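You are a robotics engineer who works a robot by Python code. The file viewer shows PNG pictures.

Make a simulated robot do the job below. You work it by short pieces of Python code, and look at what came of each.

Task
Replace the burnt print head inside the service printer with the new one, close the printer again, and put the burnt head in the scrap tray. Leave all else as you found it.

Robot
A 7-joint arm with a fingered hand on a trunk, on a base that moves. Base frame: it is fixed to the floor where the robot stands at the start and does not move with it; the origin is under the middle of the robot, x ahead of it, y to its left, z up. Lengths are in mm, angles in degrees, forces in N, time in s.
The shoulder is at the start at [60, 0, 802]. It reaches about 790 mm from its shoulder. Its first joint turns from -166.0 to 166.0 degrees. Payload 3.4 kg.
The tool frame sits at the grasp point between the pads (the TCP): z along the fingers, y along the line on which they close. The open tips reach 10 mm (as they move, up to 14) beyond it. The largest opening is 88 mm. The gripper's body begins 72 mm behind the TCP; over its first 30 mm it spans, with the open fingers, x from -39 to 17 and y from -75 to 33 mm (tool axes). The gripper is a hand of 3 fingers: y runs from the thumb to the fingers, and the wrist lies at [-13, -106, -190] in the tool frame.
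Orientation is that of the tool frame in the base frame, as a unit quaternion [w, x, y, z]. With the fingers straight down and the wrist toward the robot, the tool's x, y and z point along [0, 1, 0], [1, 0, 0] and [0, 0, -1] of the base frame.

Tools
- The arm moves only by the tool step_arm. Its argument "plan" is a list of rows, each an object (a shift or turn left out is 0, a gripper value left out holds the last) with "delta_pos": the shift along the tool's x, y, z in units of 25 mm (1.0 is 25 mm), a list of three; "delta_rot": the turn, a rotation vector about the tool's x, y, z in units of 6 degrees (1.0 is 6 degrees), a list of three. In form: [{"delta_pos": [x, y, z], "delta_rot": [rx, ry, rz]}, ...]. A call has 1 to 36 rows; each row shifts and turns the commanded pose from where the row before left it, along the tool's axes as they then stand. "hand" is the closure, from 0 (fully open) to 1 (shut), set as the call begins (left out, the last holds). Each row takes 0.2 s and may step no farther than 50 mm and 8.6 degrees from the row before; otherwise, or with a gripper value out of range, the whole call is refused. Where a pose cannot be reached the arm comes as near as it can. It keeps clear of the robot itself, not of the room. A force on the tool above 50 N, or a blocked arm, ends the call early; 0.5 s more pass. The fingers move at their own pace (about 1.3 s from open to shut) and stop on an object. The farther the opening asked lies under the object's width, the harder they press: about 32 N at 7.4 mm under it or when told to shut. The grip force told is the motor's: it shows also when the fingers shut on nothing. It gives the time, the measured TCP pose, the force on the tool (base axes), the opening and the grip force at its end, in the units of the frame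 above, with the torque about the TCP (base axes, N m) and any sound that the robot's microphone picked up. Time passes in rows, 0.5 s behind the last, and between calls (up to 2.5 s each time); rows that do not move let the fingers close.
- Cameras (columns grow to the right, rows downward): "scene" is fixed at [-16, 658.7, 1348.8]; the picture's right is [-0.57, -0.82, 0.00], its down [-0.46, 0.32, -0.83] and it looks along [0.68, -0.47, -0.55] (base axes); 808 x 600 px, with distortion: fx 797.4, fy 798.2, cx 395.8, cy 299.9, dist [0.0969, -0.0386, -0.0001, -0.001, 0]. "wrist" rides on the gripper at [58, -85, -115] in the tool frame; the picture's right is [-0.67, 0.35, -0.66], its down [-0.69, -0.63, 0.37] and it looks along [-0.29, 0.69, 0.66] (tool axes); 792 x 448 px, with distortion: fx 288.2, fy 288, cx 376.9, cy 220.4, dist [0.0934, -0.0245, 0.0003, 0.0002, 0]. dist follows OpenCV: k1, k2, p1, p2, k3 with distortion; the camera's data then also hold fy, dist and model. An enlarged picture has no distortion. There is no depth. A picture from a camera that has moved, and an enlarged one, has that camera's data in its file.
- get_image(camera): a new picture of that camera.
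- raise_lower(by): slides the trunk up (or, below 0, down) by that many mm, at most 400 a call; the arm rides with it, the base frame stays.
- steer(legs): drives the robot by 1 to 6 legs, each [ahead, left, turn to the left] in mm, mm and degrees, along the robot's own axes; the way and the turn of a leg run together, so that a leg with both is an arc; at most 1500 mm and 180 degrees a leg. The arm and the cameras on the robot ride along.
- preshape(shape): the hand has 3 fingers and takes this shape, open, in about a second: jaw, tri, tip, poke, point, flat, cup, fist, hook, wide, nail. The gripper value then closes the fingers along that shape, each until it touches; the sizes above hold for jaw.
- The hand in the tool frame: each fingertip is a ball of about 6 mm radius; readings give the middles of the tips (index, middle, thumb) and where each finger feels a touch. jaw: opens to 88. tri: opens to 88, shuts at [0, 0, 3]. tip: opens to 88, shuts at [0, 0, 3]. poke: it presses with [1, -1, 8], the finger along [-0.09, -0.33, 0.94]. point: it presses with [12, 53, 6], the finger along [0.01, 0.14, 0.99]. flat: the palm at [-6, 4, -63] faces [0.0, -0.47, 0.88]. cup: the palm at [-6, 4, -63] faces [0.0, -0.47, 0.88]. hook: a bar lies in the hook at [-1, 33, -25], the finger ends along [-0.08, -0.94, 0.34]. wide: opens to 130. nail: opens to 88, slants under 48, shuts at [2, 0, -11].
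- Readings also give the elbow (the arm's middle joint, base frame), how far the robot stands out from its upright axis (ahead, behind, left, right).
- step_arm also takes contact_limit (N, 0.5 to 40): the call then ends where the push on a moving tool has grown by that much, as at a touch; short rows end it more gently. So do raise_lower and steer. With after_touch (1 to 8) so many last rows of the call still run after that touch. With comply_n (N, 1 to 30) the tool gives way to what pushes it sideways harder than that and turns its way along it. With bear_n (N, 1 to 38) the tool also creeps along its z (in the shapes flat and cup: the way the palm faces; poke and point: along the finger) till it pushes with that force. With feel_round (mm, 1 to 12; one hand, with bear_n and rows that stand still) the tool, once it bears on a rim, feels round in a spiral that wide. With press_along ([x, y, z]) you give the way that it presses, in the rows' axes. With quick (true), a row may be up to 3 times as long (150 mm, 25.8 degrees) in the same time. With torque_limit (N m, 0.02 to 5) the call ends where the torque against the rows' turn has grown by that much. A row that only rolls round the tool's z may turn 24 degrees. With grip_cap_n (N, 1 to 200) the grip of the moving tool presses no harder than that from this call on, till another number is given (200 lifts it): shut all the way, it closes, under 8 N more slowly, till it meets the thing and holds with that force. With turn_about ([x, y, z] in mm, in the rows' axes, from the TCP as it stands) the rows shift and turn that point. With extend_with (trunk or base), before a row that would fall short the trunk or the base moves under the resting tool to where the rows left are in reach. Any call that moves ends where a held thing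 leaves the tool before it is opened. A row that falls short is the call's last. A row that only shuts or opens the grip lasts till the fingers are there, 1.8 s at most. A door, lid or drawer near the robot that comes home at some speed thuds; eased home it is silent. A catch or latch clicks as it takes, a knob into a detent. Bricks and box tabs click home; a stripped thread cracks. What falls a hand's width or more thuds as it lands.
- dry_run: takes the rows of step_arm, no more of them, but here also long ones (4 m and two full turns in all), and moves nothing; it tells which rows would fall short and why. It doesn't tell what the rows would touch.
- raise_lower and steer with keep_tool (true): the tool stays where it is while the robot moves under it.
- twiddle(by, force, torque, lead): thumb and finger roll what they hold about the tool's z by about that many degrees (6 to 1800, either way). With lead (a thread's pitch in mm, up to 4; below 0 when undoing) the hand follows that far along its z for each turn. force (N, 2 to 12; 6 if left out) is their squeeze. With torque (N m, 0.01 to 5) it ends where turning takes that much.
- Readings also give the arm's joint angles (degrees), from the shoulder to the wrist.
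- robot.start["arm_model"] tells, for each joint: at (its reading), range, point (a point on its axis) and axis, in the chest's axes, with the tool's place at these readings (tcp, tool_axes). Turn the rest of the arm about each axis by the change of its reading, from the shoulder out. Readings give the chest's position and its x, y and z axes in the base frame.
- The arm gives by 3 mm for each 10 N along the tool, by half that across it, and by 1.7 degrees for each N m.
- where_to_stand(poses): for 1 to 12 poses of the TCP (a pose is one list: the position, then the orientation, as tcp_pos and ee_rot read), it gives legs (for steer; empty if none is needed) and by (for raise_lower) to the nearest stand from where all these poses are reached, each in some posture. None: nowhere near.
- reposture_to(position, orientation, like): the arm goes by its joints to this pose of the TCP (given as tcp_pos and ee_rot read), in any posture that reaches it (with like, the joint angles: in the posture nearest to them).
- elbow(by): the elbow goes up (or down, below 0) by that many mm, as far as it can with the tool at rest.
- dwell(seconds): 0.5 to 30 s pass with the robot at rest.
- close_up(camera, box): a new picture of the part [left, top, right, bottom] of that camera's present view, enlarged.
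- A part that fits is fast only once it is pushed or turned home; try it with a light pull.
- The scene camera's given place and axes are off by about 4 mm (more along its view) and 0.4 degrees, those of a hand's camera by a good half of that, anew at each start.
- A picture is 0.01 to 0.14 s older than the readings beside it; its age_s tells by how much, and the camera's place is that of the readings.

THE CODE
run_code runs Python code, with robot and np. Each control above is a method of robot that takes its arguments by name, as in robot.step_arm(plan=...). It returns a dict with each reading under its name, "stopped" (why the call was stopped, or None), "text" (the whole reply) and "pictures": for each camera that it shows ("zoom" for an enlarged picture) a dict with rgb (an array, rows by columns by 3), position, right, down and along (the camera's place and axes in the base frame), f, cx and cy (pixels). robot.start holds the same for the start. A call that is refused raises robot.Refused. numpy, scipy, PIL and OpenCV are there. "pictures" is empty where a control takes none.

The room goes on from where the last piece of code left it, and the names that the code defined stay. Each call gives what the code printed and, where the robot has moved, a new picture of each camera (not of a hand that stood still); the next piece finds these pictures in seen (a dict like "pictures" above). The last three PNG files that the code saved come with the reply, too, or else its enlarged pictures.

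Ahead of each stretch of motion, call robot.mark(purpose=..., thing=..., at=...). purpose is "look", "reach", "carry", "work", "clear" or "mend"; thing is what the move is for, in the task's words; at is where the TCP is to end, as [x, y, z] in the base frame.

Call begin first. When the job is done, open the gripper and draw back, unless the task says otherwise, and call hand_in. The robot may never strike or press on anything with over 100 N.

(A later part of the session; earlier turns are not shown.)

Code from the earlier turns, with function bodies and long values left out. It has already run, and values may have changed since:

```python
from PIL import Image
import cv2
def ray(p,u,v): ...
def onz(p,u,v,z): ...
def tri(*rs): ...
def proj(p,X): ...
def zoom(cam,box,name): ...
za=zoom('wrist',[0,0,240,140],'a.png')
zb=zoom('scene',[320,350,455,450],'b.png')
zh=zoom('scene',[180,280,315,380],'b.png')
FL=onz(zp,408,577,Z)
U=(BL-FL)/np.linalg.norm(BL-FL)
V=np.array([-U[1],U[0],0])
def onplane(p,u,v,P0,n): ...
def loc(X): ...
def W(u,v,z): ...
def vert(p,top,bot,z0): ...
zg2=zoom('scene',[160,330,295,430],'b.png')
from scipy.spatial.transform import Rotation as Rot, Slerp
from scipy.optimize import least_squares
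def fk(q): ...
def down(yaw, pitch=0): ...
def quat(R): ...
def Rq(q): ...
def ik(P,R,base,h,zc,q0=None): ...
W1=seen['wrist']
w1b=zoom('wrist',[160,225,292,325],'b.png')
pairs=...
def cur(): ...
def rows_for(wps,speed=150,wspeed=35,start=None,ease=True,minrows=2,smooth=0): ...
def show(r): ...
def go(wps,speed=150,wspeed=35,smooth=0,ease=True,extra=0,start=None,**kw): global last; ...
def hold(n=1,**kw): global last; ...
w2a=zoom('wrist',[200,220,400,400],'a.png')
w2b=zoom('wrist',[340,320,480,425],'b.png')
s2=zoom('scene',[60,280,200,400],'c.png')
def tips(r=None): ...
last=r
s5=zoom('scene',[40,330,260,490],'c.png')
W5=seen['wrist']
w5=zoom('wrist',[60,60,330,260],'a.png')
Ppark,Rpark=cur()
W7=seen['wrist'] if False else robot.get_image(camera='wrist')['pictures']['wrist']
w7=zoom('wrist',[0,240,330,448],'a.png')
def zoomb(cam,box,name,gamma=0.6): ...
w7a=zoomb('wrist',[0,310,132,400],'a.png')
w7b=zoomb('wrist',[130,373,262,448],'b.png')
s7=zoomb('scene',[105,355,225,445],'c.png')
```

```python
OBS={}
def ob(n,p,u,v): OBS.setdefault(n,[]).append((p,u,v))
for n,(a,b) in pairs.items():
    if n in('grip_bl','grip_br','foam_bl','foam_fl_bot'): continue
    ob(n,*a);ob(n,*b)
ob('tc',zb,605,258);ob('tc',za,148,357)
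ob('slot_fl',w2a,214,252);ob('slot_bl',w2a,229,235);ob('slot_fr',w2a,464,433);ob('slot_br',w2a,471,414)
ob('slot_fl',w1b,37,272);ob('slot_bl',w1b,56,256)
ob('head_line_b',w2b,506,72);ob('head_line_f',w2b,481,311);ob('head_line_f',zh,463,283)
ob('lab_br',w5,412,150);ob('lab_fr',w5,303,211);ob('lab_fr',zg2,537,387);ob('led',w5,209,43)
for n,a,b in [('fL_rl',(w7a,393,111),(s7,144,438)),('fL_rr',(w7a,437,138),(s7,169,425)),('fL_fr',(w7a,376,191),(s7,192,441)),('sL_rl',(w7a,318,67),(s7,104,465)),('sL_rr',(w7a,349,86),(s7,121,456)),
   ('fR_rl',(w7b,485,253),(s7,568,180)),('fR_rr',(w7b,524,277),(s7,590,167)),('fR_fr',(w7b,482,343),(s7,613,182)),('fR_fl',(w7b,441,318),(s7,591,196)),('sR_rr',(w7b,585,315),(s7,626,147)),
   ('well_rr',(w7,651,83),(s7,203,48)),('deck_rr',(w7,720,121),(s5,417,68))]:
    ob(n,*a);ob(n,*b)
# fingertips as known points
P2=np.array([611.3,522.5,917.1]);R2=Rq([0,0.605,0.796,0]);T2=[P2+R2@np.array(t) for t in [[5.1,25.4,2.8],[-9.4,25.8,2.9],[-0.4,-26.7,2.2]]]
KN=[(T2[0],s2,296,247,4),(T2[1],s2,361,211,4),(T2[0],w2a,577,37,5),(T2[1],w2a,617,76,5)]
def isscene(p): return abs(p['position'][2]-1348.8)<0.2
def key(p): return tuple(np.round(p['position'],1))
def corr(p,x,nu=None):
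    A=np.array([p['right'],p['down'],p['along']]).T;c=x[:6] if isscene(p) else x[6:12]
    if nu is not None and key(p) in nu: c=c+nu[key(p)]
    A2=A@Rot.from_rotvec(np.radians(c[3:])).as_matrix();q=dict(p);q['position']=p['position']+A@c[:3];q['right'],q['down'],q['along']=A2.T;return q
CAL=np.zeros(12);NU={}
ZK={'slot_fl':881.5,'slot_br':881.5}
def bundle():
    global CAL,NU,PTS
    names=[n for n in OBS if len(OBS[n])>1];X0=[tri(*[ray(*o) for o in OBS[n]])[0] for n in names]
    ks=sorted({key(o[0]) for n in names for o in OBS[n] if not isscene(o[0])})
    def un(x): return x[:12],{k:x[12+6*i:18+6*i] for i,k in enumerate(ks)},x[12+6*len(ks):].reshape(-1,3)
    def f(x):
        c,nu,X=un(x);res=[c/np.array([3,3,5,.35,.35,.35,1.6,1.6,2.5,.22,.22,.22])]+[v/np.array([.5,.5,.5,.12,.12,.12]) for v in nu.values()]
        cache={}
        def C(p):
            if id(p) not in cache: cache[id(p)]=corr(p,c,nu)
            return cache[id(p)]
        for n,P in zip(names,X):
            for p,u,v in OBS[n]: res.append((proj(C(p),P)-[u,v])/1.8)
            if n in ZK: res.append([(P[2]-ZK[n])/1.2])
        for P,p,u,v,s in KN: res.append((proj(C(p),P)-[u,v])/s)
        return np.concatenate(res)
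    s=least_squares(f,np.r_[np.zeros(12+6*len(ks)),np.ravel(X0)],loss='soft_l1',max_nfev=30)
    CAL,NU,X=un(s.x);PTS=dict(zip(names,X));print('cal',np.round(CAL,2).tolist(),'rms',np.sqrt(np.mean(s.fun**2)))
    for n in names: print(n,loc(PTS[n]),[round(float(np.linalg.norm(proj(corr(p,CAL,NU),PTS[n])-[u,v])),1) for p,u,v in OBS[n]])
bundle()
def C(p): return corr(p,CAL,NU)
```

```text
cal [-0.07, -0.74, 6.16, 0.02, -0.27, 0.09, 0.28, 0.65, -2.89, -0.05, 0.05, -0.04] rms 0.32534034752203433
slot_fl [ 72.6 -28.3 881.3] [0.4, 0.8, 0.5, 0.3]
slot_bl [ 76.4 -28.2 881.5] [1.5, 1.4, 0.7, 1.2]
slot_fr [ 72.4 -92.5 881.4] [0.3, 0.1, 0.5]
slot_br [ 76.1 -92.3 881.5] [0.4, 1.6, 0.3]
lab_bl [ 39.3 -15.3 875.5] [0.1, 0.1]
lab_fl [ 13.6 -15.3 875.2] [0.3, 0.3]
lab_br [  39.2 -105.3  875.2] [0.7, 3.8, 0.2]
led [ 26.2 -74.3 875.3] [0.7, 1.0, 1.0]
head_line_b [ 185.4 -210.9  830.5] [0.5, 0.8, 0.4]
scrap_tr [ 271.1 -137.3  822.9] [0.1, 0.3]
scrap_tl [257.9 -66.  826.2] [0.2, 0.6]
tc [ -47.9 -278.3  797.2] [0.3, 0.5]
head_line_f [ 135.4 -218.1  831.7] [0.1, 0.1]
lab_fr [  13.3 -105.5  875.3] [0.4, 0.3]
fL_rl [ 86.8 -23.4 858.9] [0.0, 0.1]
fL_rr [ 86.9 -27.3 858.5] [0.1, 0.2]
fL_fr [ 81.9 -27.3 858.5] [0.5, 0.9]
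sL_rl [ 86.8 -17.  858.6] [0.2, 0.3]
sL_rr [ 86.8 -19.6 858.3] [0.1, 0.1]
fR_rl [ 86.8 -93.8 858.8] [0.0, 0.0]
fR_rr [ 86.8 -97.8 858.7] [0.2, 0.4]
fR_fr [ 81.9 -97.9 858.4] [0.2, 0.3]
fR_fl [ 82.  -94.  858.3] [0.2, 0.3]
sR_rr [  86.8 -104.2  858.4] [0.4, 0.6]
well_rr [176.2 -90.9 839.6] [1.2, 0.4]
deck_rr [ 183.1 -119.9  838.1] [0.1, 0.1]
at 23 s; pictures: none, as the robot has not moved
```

```python
zt_=858.6
for n,(p,u,v) in dict(fLf_rl=(w7a,244,235),fLf_rr=(w7a,293,263),fLf_fr=(w7a,225,323),fLf_fl=(w7a,173,297),fLr_fl=(w7a,328,165),sL_fl=(w7a,90,248),sL_fr=(w7a,128,270),fRf_rl=(w7b,383,405),fRf_rr=(w7b,425,430)).items(): print(n,loc(onz(C(p),u,v,zt_)))
print('cam',loc(C(w7)['position']))
for z in (848,851,854):
    print(z)
    for n,(p,u,v) in dict(rl=(w7a,453,184),fl=(w7a,283,342),rr=(w7b,418,246),fr=(w7b,283,438),ax_r=(w7a,295,169),ax_f=(w7a,228,220),axR=(w7b,471,365)).items(): print('  ',n,loc(onz(C(p),u,v,z)))
for n,(p,u,v) in dict(well_fl=(w7,270,180),well_fr=(w7,486,318),deck_f=(w7,0,280),deck_f2=(w7,280,447)).items(): print(n,loc(onz(C(p),u,v,839)))
for n,(p,u,v) in dict(h1=(w7,0,321),h2=(w7,215,447),h3=(s7,86,545),h4=(s7,807,100)).items(): print(n,loc(onz(C(p),u,v,875.2)))
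# roller silhouette from the scene camera
for uv in [(215,429),(400,318),(570,210)]:
    o,d=ray(C(s7),*uv);print([loc(onplane(C(s7),*uv,W(u_,0,0),U)) for u_ in (75,80)])
for uv in [(292,43),(100,152)]:
    print('paper',[loc(onplane(C(s7),*uv,W(u_,0,0),U)) for u_ in (140,150)])
```

```text
fLf_rl [ 75.7 -23.3 858.6]
fLf_rr [ 75.7 -27.2 858.6]
fLf_fr [ 70.8 -27.3 858.6]
fLf_fl [ 70.7 -23.4 858.6]
fLr_fl [ 81.8 -23.3 858.6]
sL_fl [ 70.9 -16.9 858.6]
sL_fr [ 70.8 -19.8 858.6]
fRf_rl [ 75.8 -93.9 858.6]
fRf_rr [ 75.7 -97.9 858.6]
cam [  71.3  -40.8 1041.4]
848
   rl [ 85.6 -30.3 848. ]
   fl [ 71.4 -30.6 848. ]
   rr [ 85.8 -91.7 848. ]
   fr [ 71.5 -91.6 848. ]
   ax_r [ 81.1 -20.8 848. ]
   ax_f [ 76.2 -20.5 848. ]
   axR [  80.9 -101.4  848. ]
851
   rl [ 85.4 -30.5 851. ]
   fl [ 71.4 -30.8 851. ]
   rr [ 85.6 -90.9 851. ]
   fr [ 71.4 -90.8 851. ]
   ax_r [ 81.  -21.1 851. ]
   ax_f [ 76.2 -20.9 851. ]
   axR [  80.8 -100.5  851. ]
854
   rl [ 85.1 -30.6 854. ]
   fl [ 71.4 -30.9 854. ]
   rr [ 85.4 -90.1 854. ]
   fr [ 71.4 -90.  854. ]
   ax_r [ 80.8 -21.5 854. ]
   ax_f [ 76.1 -21.2 854. ]
   axR [ 80.6 -99.5 854. ]
well_fl [ 97.9 -30.9 839. ]
well_fr [ 97.9 -91.3 839. ]
deck_f [ 63.8 -12.  839. ]
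deck_f2 [ 61.  -71.4 839. ]
h1 [ 61.3 -21.7 875.2]
h2 [ 59.6 -57.7 875.2]
h3 [ 57.7   1.6 875.2]
h4 [  57.2 -115.2  875.2]
[array([ 75. , -27.4, 864.5]), array([ 80. , -30. , 859.9])]
[array([ 75. , -57.1, 864. ]), array([ 80. , -59.9, 859.4])]
[array([ 75. , -85.9, 864.6]), array([ 80. , -89. , 859.9])]
paper [array([140. , -85.7, 861.7]), array([150. , -91.2, 853.4])]
paper [array([140. , -53.1, 861.7]), array([150. , -58. , 853.4])]
at 23 s; pictures: none, as the robot has not moved
```

```python
def zoome(cam,box,name,hi=110,gamma=0.8,n=4):
    ps=[robot.close_up(camera=cam,box=box)['pictures']['zoom'] for _ in range(n)]
    im=np.mean([p['rgb'] for p in ps],axis=0)
    Image.fromarray((255*np.clip(im/hi,0,1)**gamma).astype(np.uint8)).save(name);return ps[0]
e1=zoome('wrist',[0,330,210,448],'a.png',hi=90,n=1)
e2=zoome('wrist',[90,210,310,400],'b.png',hi=90,n=1)
e3=zoome('scene',[40,340,200,470],'c.png',hi=140,n=1)
```

```text
at 23 s; pictures: a.png, b.png, c.png
```

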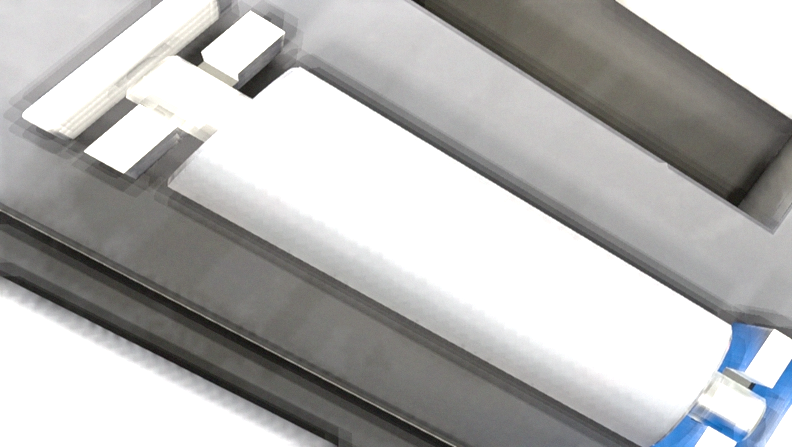

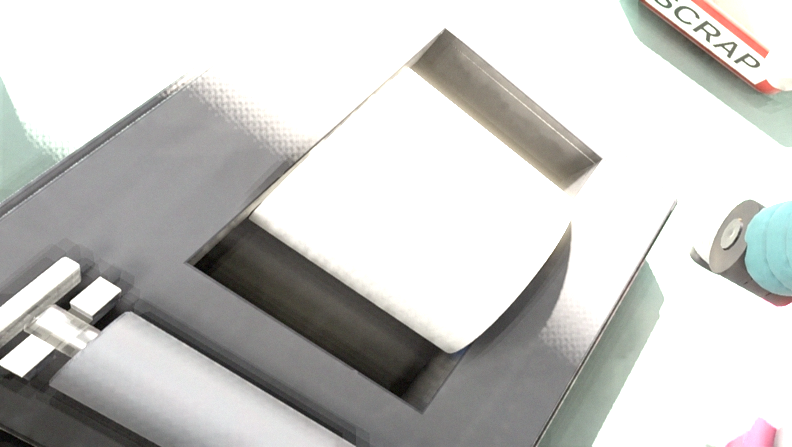

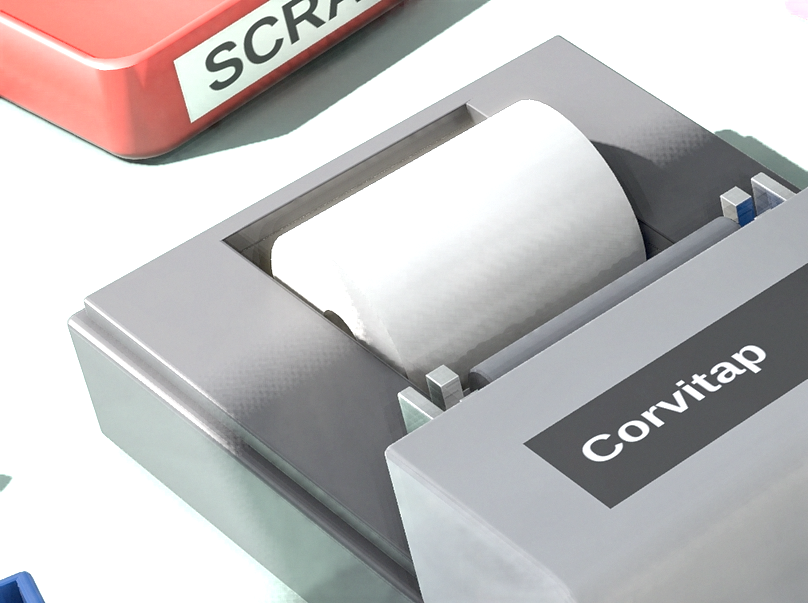

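```python
def line_uz(p,u,v):
    o,d=ray(C(p),u,v);ol=loc(o);dl=np.array([d@U,d[2]]);dl/=np.linalg.norm(dl);return ol[[0,2]],np.array([-dl[1],dl[0]])
L=[(line_uz(e2,300,252),1),(line_uz(e2,400,320),1),(line_uz(e2,450,103),-1),(line_uz(e2,530,174),-1),(line_uz(s7,200,94),-1),(line_uz(s7,100,152),-1)]
s=least_squares(lambda x:[(x[:2]-o)@n-sg*x[2] for (o,n),sg in L],[137,840,22]);print(s.x,s.fun)
cu,cz,cr=s.x
for uv in [(250,212),(410,68),(572,220),(452,352)]:
    o,d=ray(C(e2),*uv);ol=loc(o);dl=np.array([d@U,d@V,d[2]]);t=(np.array([cu,cz])-ol[[0,2]])@dl[[0,2]]/(dl[[0,2]]@dl[[0,2]]);print(ol+t*dl)
for uv in [(445,30),(601,159),(420,412),(186,263)]: print('well',loc(onz(C(e2),*uv,839)))
print('bottom',loc(onplane(C(e2),405,392,W(0,-91,0),V)), loc(onplane(C(e2),430,347,W(0,-91,0),V)))
print('core',loc(onplane(C(e3),333,313,W(0,-32,0),V)))
e4=zoome('wrist',[130,320,262,400],'a.png',hi=60,n=1)
e5=zoome('scene',[70,365,150,430],'b.png',hi=140,n=1)
```

```text
[135.5 835.1  23.4] [-0.   0.  -0.7  0.7 -0.1  0.1]
[113.5 -31.1 830.7]
[158.1 -32.1 845.1]
[154.1 -93.1 842.8]
[113.  -90.2 830.7]
well [176.  -30.6 839. ]
well [176.4 -90.5 839. ]
well [ 97.8 -90.5 839. ]
well [ 97.8 -30.4 839. ]
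bottom [103.5 -91.  810.1] [116.9 -91.  800.8]
core [138. -32. 840.]
at 23 s; pictures: a.png, b.png
```

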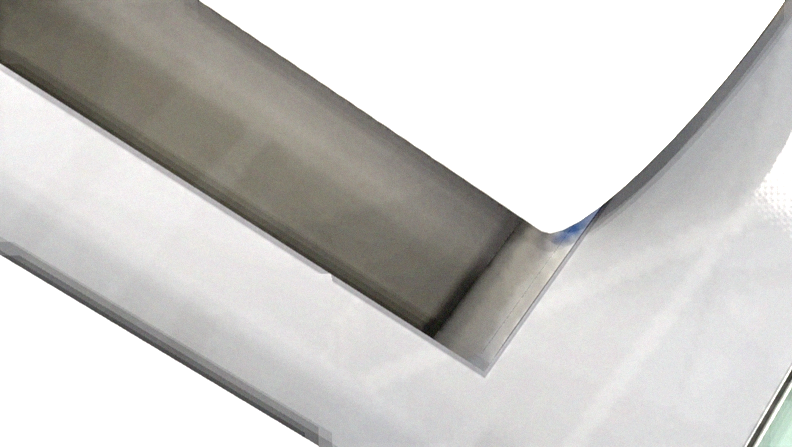

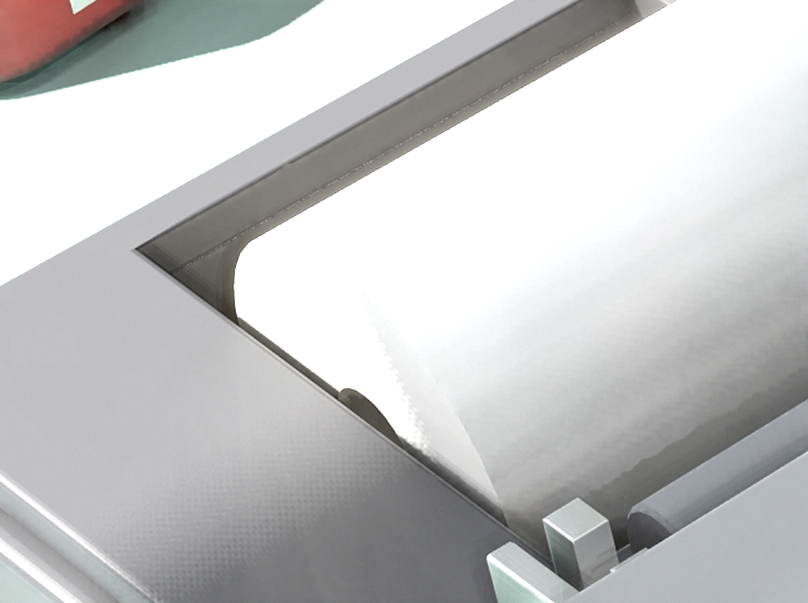

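```python
e6=zoome('scene',[105,415,225,535],'a.png',hi=150,n=1)
e7=zoome('scene',[180,360,300,490],'b.png',hi=150,n=1)
e8=zoome('wrist',[0,373,132,448],'c.png',hi=90,n=1)
```

```text
at 23 s; pictures: a.png, b.png, c.png
```

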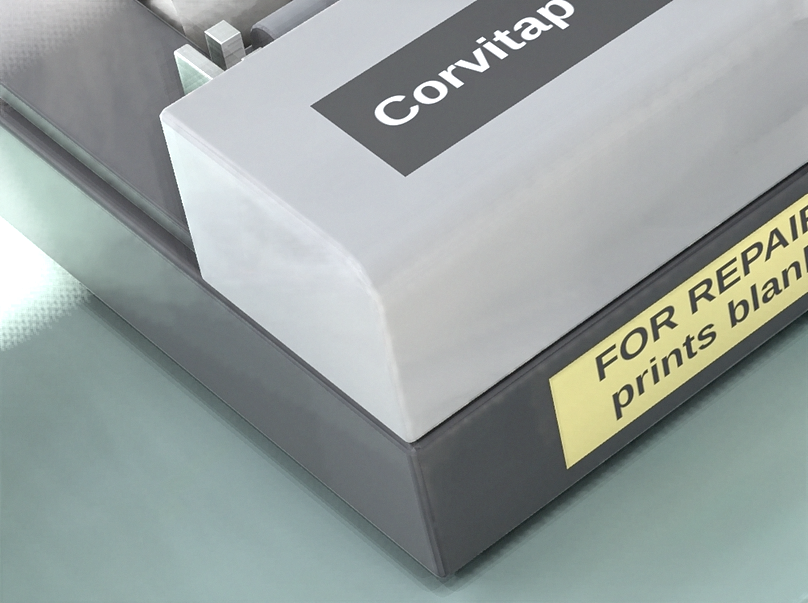

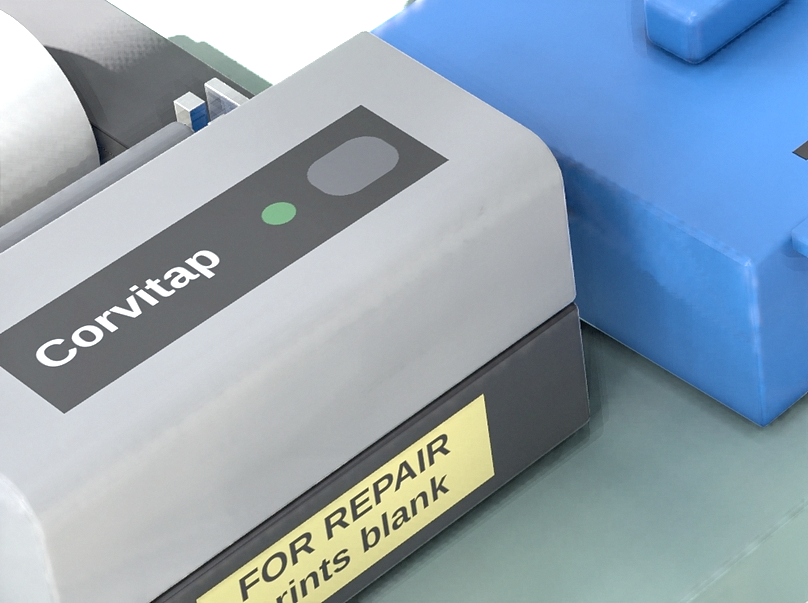

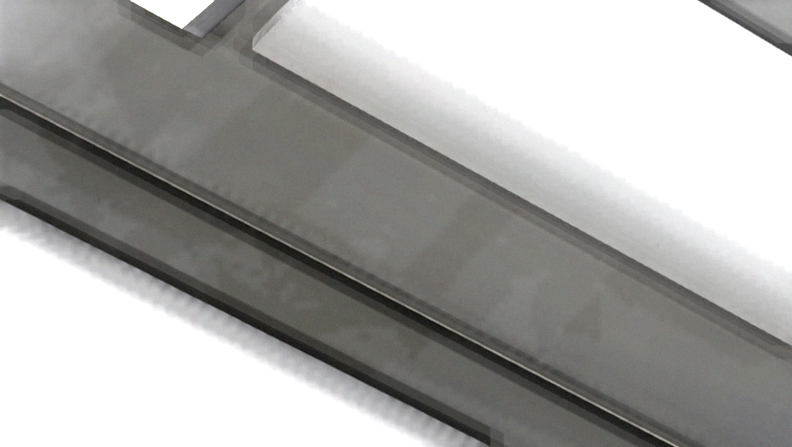

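```python
Image.fromarray(W1['rgb'][0:150,0:300]).resize((1050,525),Image.LANCZOS).save('a.png')
Image.fromarray((255*np.clip(W5['rgb'][0:290,0:360]/150.,0,1)**0.8).astype(np.uint8)).resize((1080,870),Image.LANCZOS).save('b.png')
for n,uv in dict(top_rear=(160,112),bot_rear=(202,277),bot_front=(412,443),curve_start=(322,232),curve_end=(388,305)).items(): print(n,loc(onplane(C(e6),*uv,W(0,1.5,0),V)))
print(loc(onz(C(e6),160,112,875.2)),loc(onz(C(e7),366,31,875.2)),loc(onz(C(e7),577,302,834)),loc(onz(C(e6),412,443,834)),loc(onz(C(e6),202,277,834)))
for uv,z in [((0,200),834),((490,440),834),((0,96),839),((680,447),839),((0,235),875.2),((420,447),875.2)]: print(loc(onz(C(e8),*uv,z)))
print(loc(onz(C(w5),532,176,875.2)))
```

```text
top_rear [ 58.4   1.5 874.5]
bot_rear [ 59.1   1.5 835.4]
bot_front [ -0.2   1.5 835.7]
curve_start [ 13.    1.5 875.6]
curve_end [ -2.8   1.5 869.5]
[ 57.7   1.9 875.2] [  56.7 -121.6  875.2] [   0.2 -122.3  834. ] [  1.3   0.7 834. ] [ 60.5   0.9 834. ]
[ 58.9 -26.2 834. ]
[ 59.3 -61.5 834. ]
[ 63.5 -21.5 839. ]
[ 63.6 -71.9 839. ]
[ 60.2 -30.4 875.2]
[ 60.1 -54.7 875.2]
[  56.9 -122.4  875.2]
at 23 s; pictures: a.png, b.png
```

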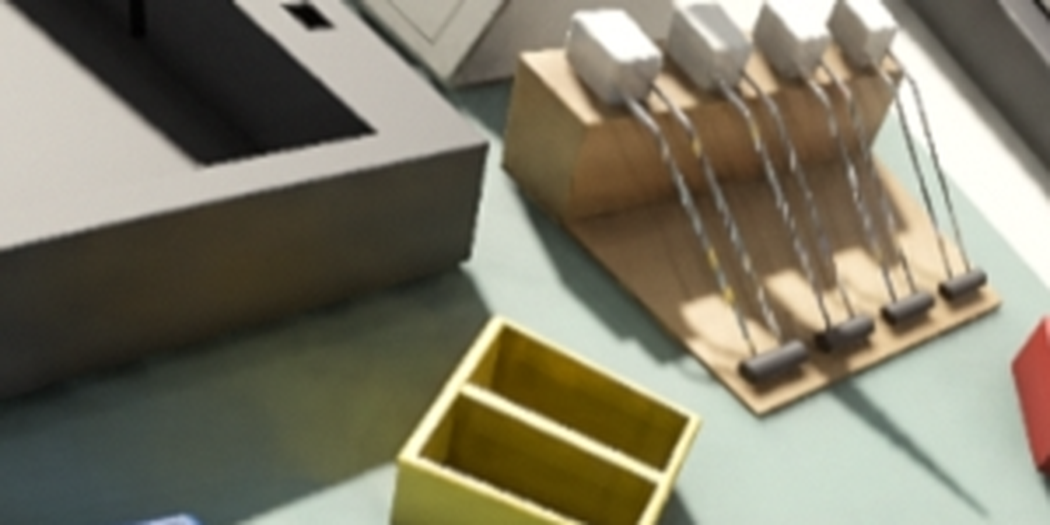

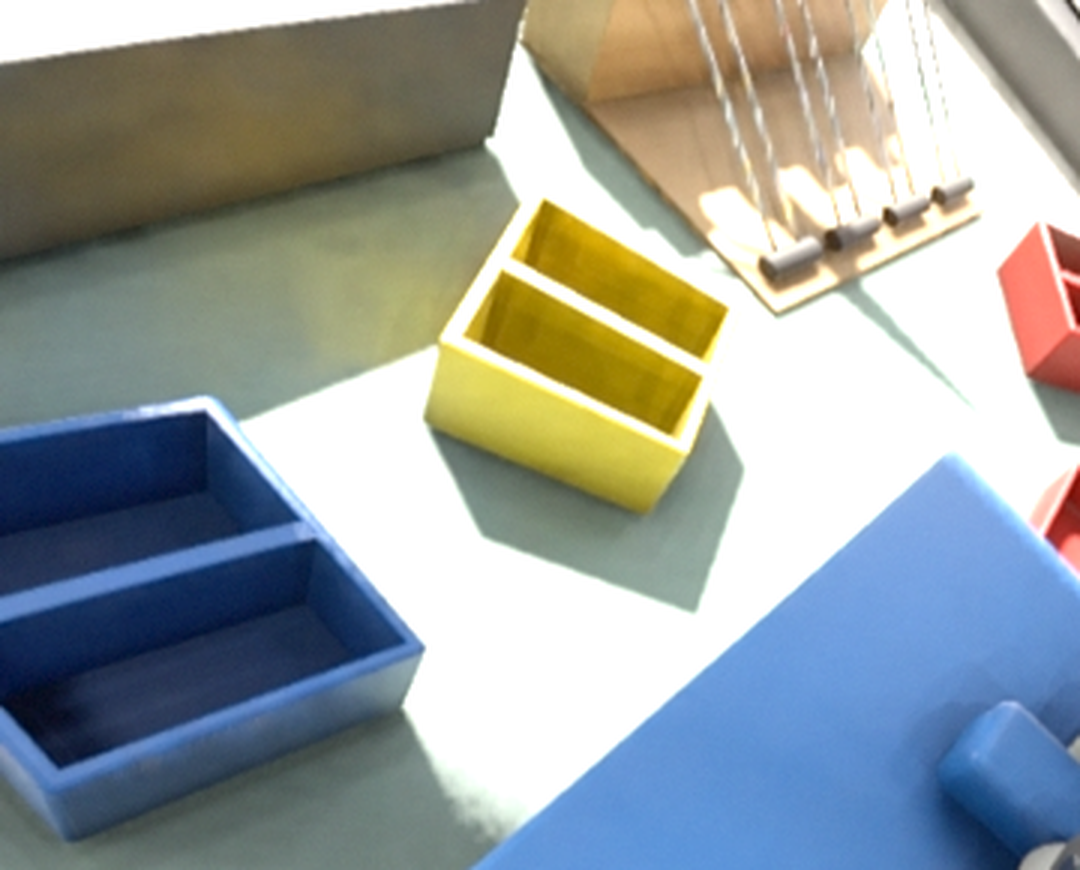

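```python
def topview(p,z,name,u0=-80,u1=420,v0=-300,v1=260,s=1.5):
    p=C(p);n,m=int((u1-u0)*s),int((v1-v0)*s)
    uu,vv=np.meshgrid(u1-np.arange(n)/s,v1-np.arange(m)/s,indexing='ij')
    X=FL[None,None]+uu[...,None]*U+vv[...,None]*V;X[...,2]=z
    q=X-p['position'];a=q@p['along'];x=q@p['right']/a;y=q@p['down']/a;bad=(a<=1)|(x*x+y*y>2.6)
    if 'dist' in p:
        k1,k2=p['dist'][:2];r2=x*x+y*y;k=1+k1*r2+k2*r2*r2;x=x*k;y=y*k
    im=cv2.remap(p['rgb'],(p['f']*x+p['cx']).astype(np.float32),(p.get('fy',p['f'])*y+p['cy']).astype(np.float32),cv2.INTER_CUBIC);im[bad]=0
    st=50 if s<4 else 10
    for u in range(int(np.ceil(u0/st))*st,int(u1),st):
        yy=int((u1-u)*s);im[yy,::4]=(255,255,0);cv2.putText(im,str(u),(2,yy-2),0,0.4,(255,255,0),1)
    for v in range(int(np.ceil(v0/st))*st+st,int(v1),st):
        xx=int((v1-v)*s);im[::4,xx]=(255,255,0);cv2.putText(im,str(v),(xx+2,12),0,0.4,(255,255,0),1)
    Image.fromarray(im).save(name);return im
topview(W1,799,'a.png');topview(W7,799,'b.png');topview(seen['scene'],799,'c.png');
```

```text
at 23 s; pictures: a.png, b.png, c.png
```

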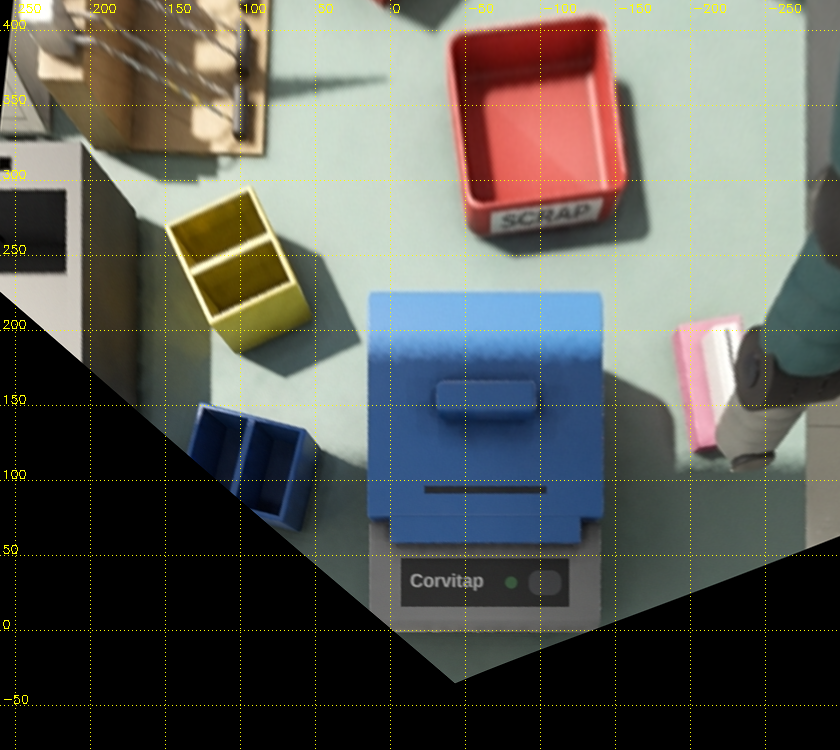

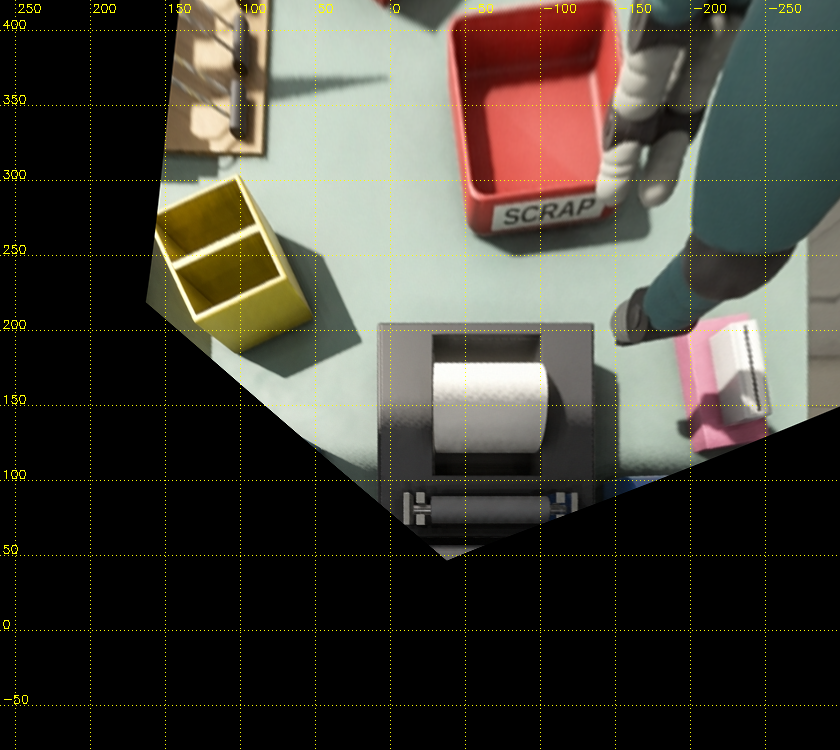

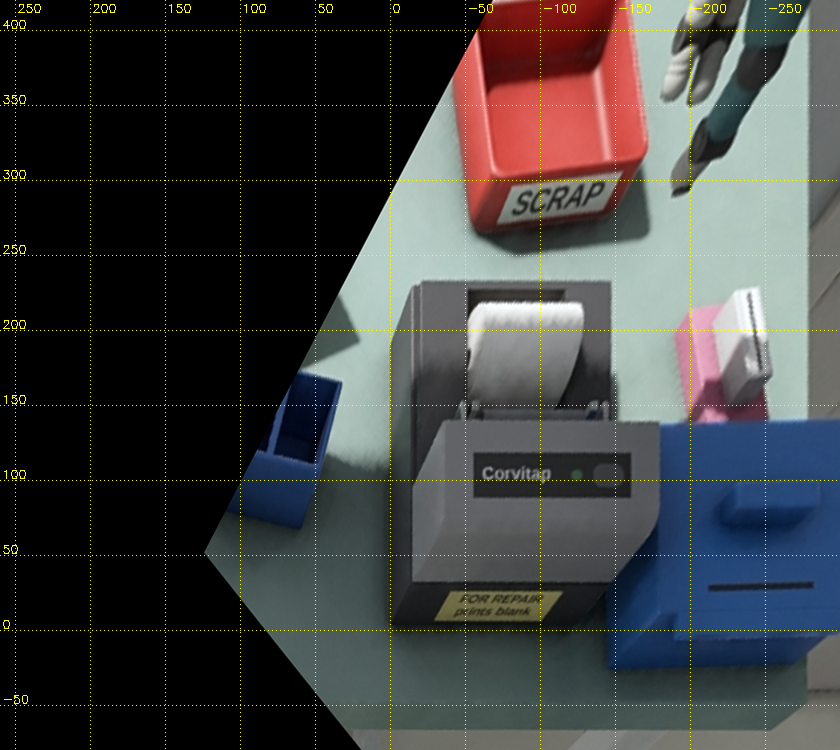

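```python
robot.mark(purpose='reach',thing='front cover of the printer',at=list(W(28,-60.5,863.5)))
go([(W(60,-68,920),down(15.5)),(W(28,-60.5,905),down(15.5)),(W(28,-60.5,888),down(15.5))],speed=130,smooth=1,hand=0.23)
W8=robot.get_image(camera='wrist')['pictures']['wrist']
w8=zoom('wrist',[200,170,460,400],'a.png')
s8=zoom('scene',[110,350,290,490],'b.png')
topview(W8,799,'c.png');
```

```text
loc [ 27.1 -58.9 889. ] yaw 15.5 zaxis [   0.3   -0.2 -100. ]
t: 25.3
tcp_pos: [521.7, 500.8, 889.0]
ee_rot: [0.002, 0.605, 0.796, 0.0]
wrist_force: [-0.1, -0.7, 0.0]
wrist_torque: [-0.01, 0.02, -0.02]
gripper_width: 67.2
finger_force: 0.0
shape: jaw
fingertips: [[5.4, 40.5, 2.7], [-9.0, 40.5, 3.7], [-0.1, -41.0, 1.3]]
joint angles: [-5.8, -24.2, 8.3, 126.5, -8.1, 41.7, 18.8]
elbow: [151.0, 310.4, 1114.3]
joints allow a turn about the tool's z of: [130.0, -150.0]
trunk travel left (down, up): [-335.0, 255.0]
robot x, y, heading: [163.1, 319.7, 15.4]
stands out: [453.0, 279.0, 281.0, 270.0]
chest position: [164.8, 318.5, 861.1]
chest axes: [[0.9637, 0.2669, 0.0007], [-0.2669, 0.9637, -0.0006], [-0.0009, 0.0004, 1.0]]
at 25 s; pictures: scene, wrist, a.png, b.png, c.png
```

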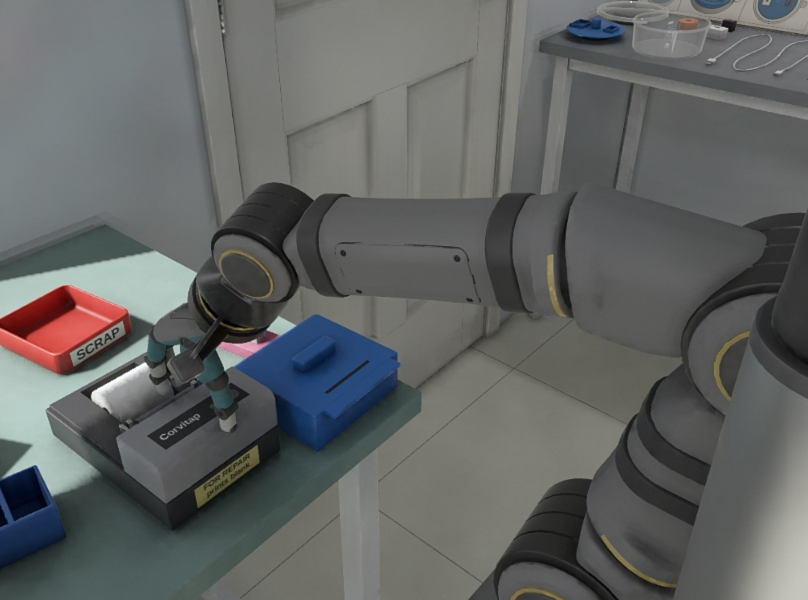

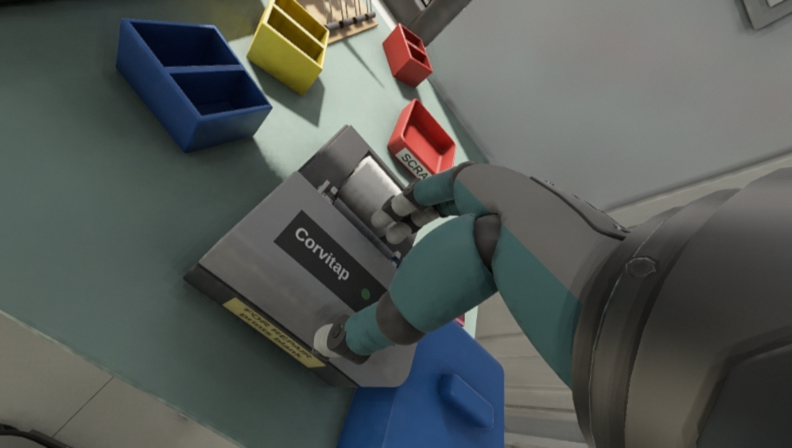

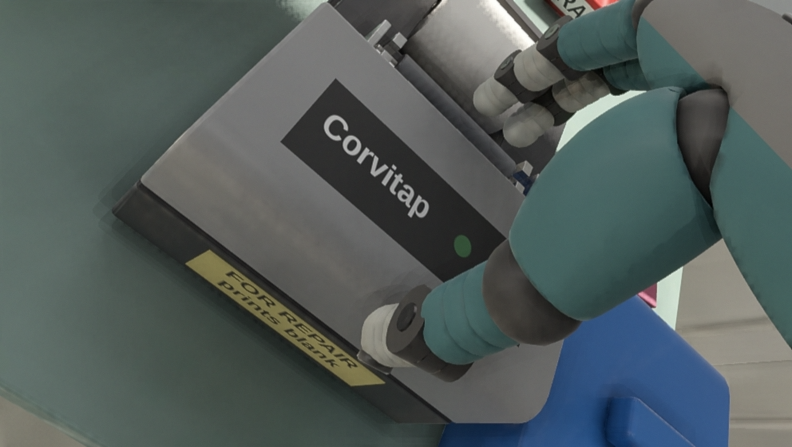

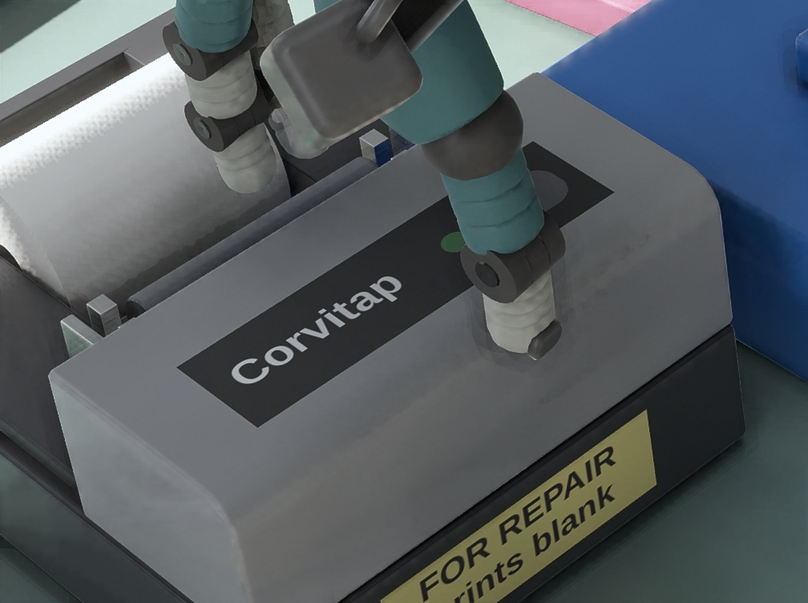

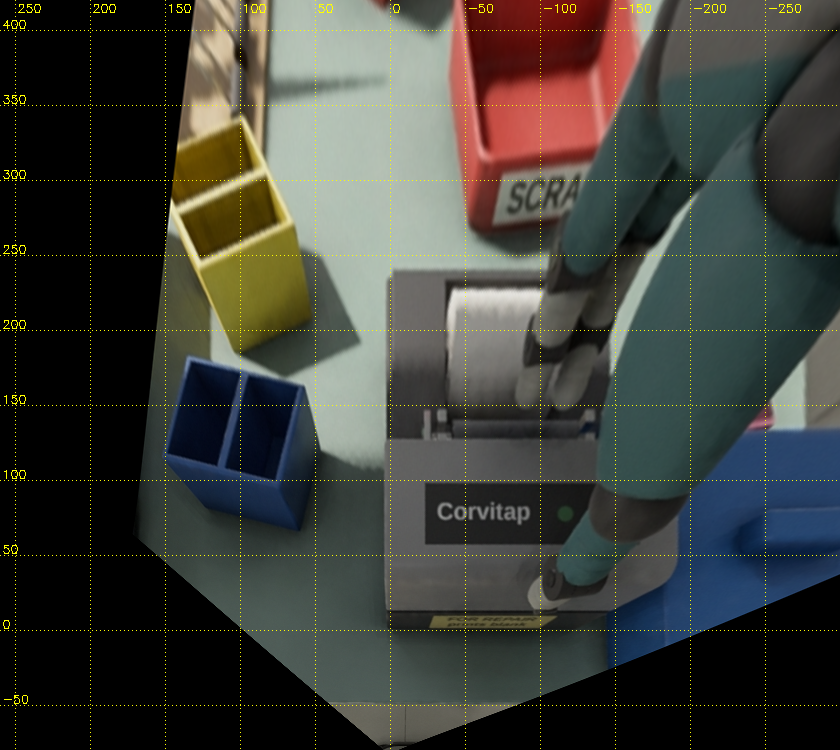

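```python
go([(W(27,-59.5,863),down(15.5))],speed=40,contact_limit=4)
if last['stopped'] is None or cur()[0][2]<867:
    hold(6,hand=1.0,grip_cap_n=22)
w9=zoom('wrist',[200,170,460,400],'a.png')
s9=zoom('scene',[110,350,290,490],'b.png')
```

```text
loc [ 28.1 -61.2 864. ] yaw 15.5 zaxis [  -0.     0.3 -100. ]
t: 27.3
tcp_pos: [523.3, 498.8, 864.0]
ee_rot: [-0.001, 0.605, 0.796, 0.001]
wrist_force: [-2.2, 0.2, 2.6]
wrist_torque: [0.05, -0.1, 0.02]
gripper_width: 66.5
finger_force: 0.0
shape: jaw
fingertips: [[4.1, 38.4, 3.4], [-8.6, 38.9, 3.3], [-0.1, -41.0, 1.3]]
touch: [[1.6, 43.0, 8.6], [-7.5, 44.3, 5.7], -]
joint angles: [-5.4, -23.3, 8.6, 130.4, -8.4, 37.0, 19.5]
elbow: [156.3, 312.9, 1113.2]
joints allow a turn about the tool's z of: [140.0, -180.0]
trunk travel left (down, up): [-335.0, 255.0]
robot x, y, heading: [163.1, 319.7, 15.4]
stands out: [453.0, 279.0, 281.0, 270.0]
chest position: [164.5, 318.4, 861.2]
chest axes: [[0.9637, 0.2669, 0.0011], [-0.2669, 0.9637, -0.0006], [-0.0013, 0.0003, 1.0]]
loc [ 27.9 -61.3 863.2] yaw 15.5 zaxis [  -0.3    0.2 -100. ]
t: 29.1
tcp_pos: [523.1, 498.7, 863.2]
ee_rot: [-0.002, 0.605, 0.796, 0.0]
wrist_force: [-0.6, -0.1, 0.2]
mean force: [-1.06, -0.15, 0.4]
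wrist_torque: [0.01, -0.02, 0.01]
gripper_width: 51.8
finger_force: 21.5
shape: jaw
fingertips: [[5.1, 32.2, 3.5], [-10.0, 32.5, 3.2], [-0.2, -33.0, 3.6]]
touch: [[4.9, 29.1, 3.8], [-10.6, 29.6, 3.1], [0.1, -30.6, 2.4]]
joint angles: [-5.5, -23.0, 8.4, 130.3, -8.3, 36.9, 19.4]
elbow: [155.4, 316.1, 1115.8]
joints allow a turn about the tool's z of: [140.0, -180.0]
trunk travel left (down, up): [-335.0, 255.0]
robot x, y, heading: [163.1, 319.7, 15.4]
stands out: [451.0, 279.0, 281.0, 270.0]
chest position: [164.8, 318.6, 861.1]
chest axes: [[0.9637, 0.2669, 0.0008], [-0.2669, 0.9637, -0.0007], [-0.001, 0.0005, 1.0]]
at 29 s; pictures: scene, wrist, a.png, b.png
```

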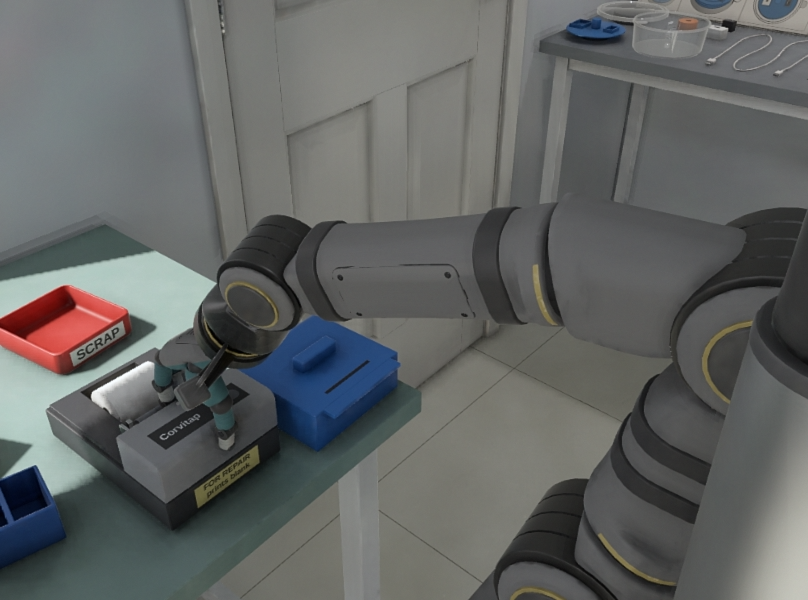

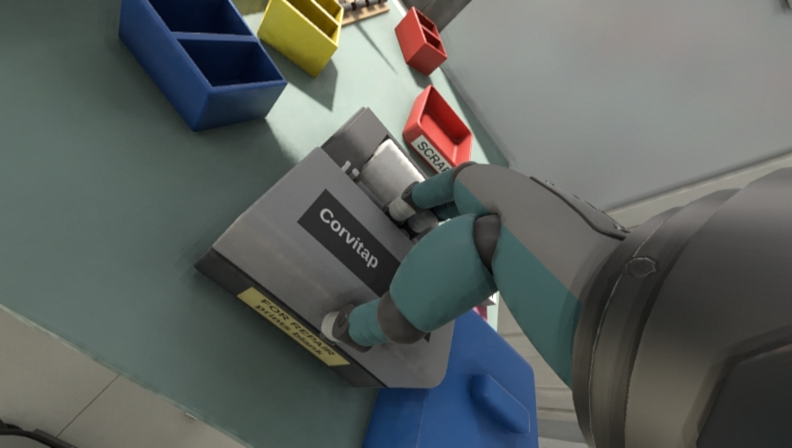

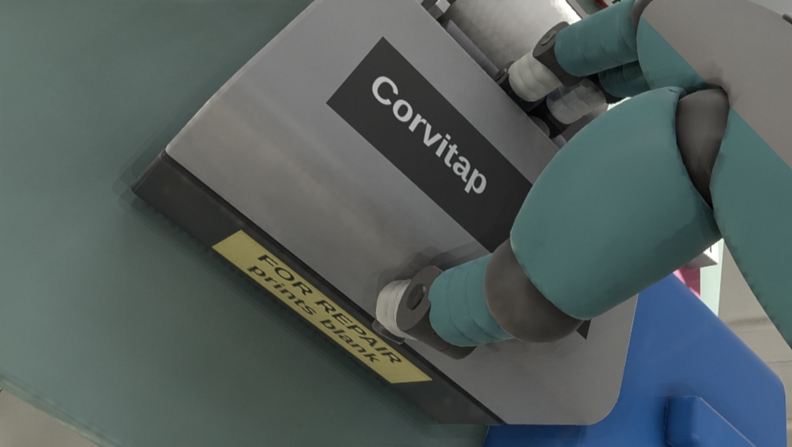

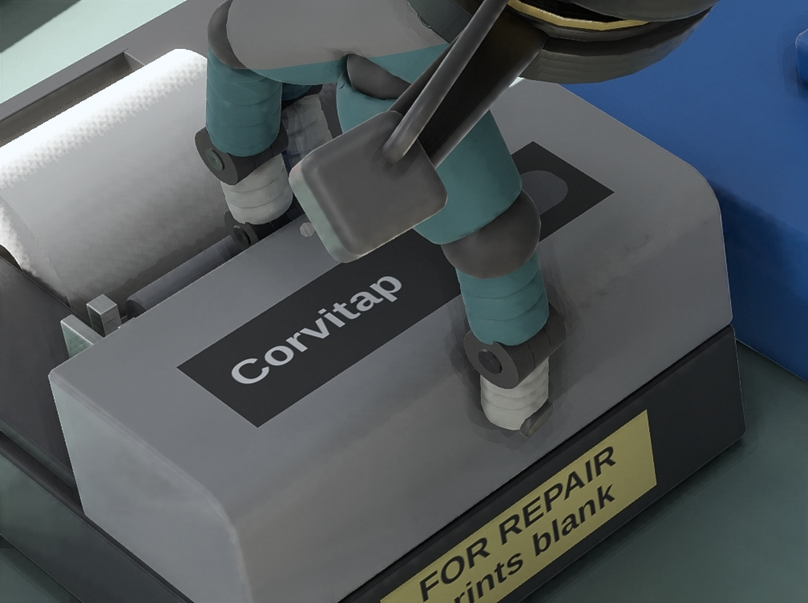

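```python
Pf,Rf=cur();tips_f=np.array(last['fingertips']);Wf=robot.get_image(camera='wrist')['pictures']['wrist']
robot.mark(purpose='carry',thing='front cover of the printer',at=list(W(6,82,828)))
go([(Pf+[0,0,12],down(15.5))],speed=20,contact_limit=9)
s10=zoom('scene',[110,380,290,530],'b.png')
```

```text
loc [ 28.4 -60.2 874.1] yaw 15.5 zaxis [  -0.3    0.2 -100. ]
t: 30.5
tcp_pos: [523.3, 499.9, 874.1]
ee_rot: [-0.002, 0.605, 0.796, 0.0]
wrist_force: [-0.1, -0.6, 0.0]
wrist_torque: [0.01, 0.0, 0.03]
gripper_width: 50.7
finger_force: 22.5
shape: jaw
fingertips: [[5.1, 32.2, 3.5], [-10.0, 32.5, 3.2], [-0.2, -33.0, 3.6]]
touch: [[5.1, 29.2, 4.2], [-10.4, 29.3, 3.1], [-0.1, -29.5, 3.0]]
joint angles: [-5.7, -23.6, 8.2, 128.6, -8.0, 39.1, 18.9]
elbow: [154.4, 308.8, 1114.9]
joints allow a turn about the tool's z of: [140.0, -170.0]
trunk travel left (down, up): [-335.0, 255.0]
robot x, y, heading: [163.1, 319.7, 15.4]
stands out: [451.0, 279.0, 281.0, 270.0]
chest position: [164.9, 318.5, 861.1]
chest axes: [[0.9637, 0.2669, 0.0007], [-0.2669, 0.9637, -0.0006], [-0.0008, 0.0004, 1.0]]
heard: pop
at 31 s; pictures: scene, wrist, b.png
```

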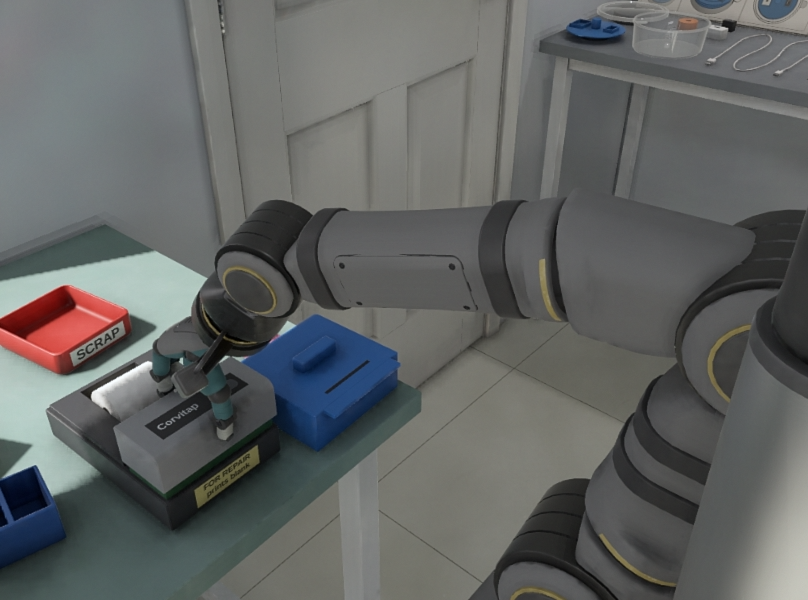

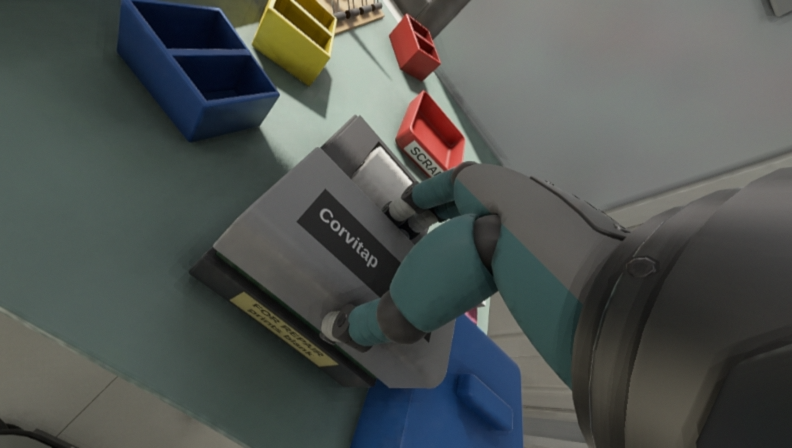

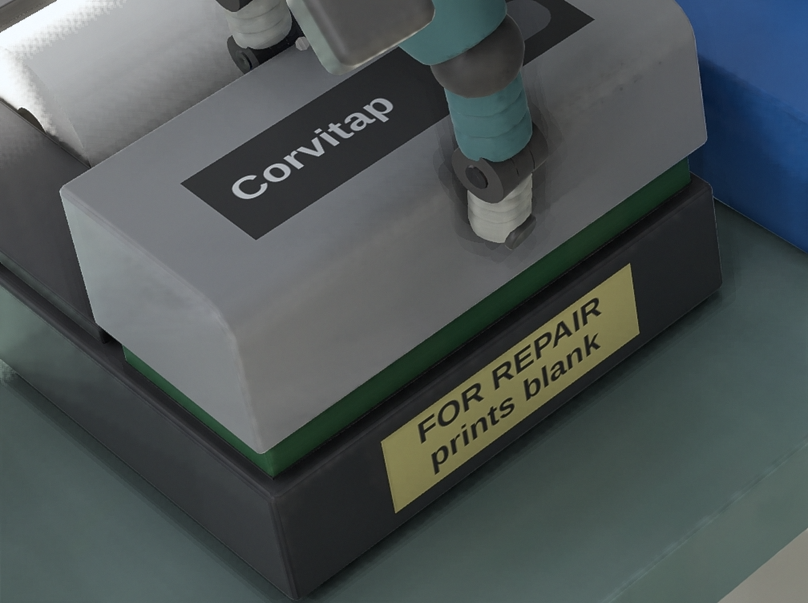

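```python
wps=[(Pf+[0,0,58],down(15.5)),(W(24,-45,928),down(15.5)),(W(10,70,922),down(15.5)),(W(8,82,900),down(15.5)),(W(8,82,850),down(15.5))]
rows=rows_for(wps,120,35,smooth=1);print(len(rows));d=robot.dry_run(plan=rows);print(d['text'])
```

```text
13
every row is in reach
fingertips at the last pose, as now bent (base frame): [[495.0, 644.0, 847.0], [500.0, 630.0, 848.0], [434.0, 622.0, 848.0]]
at 31 s; pictures: scene, wrist
```

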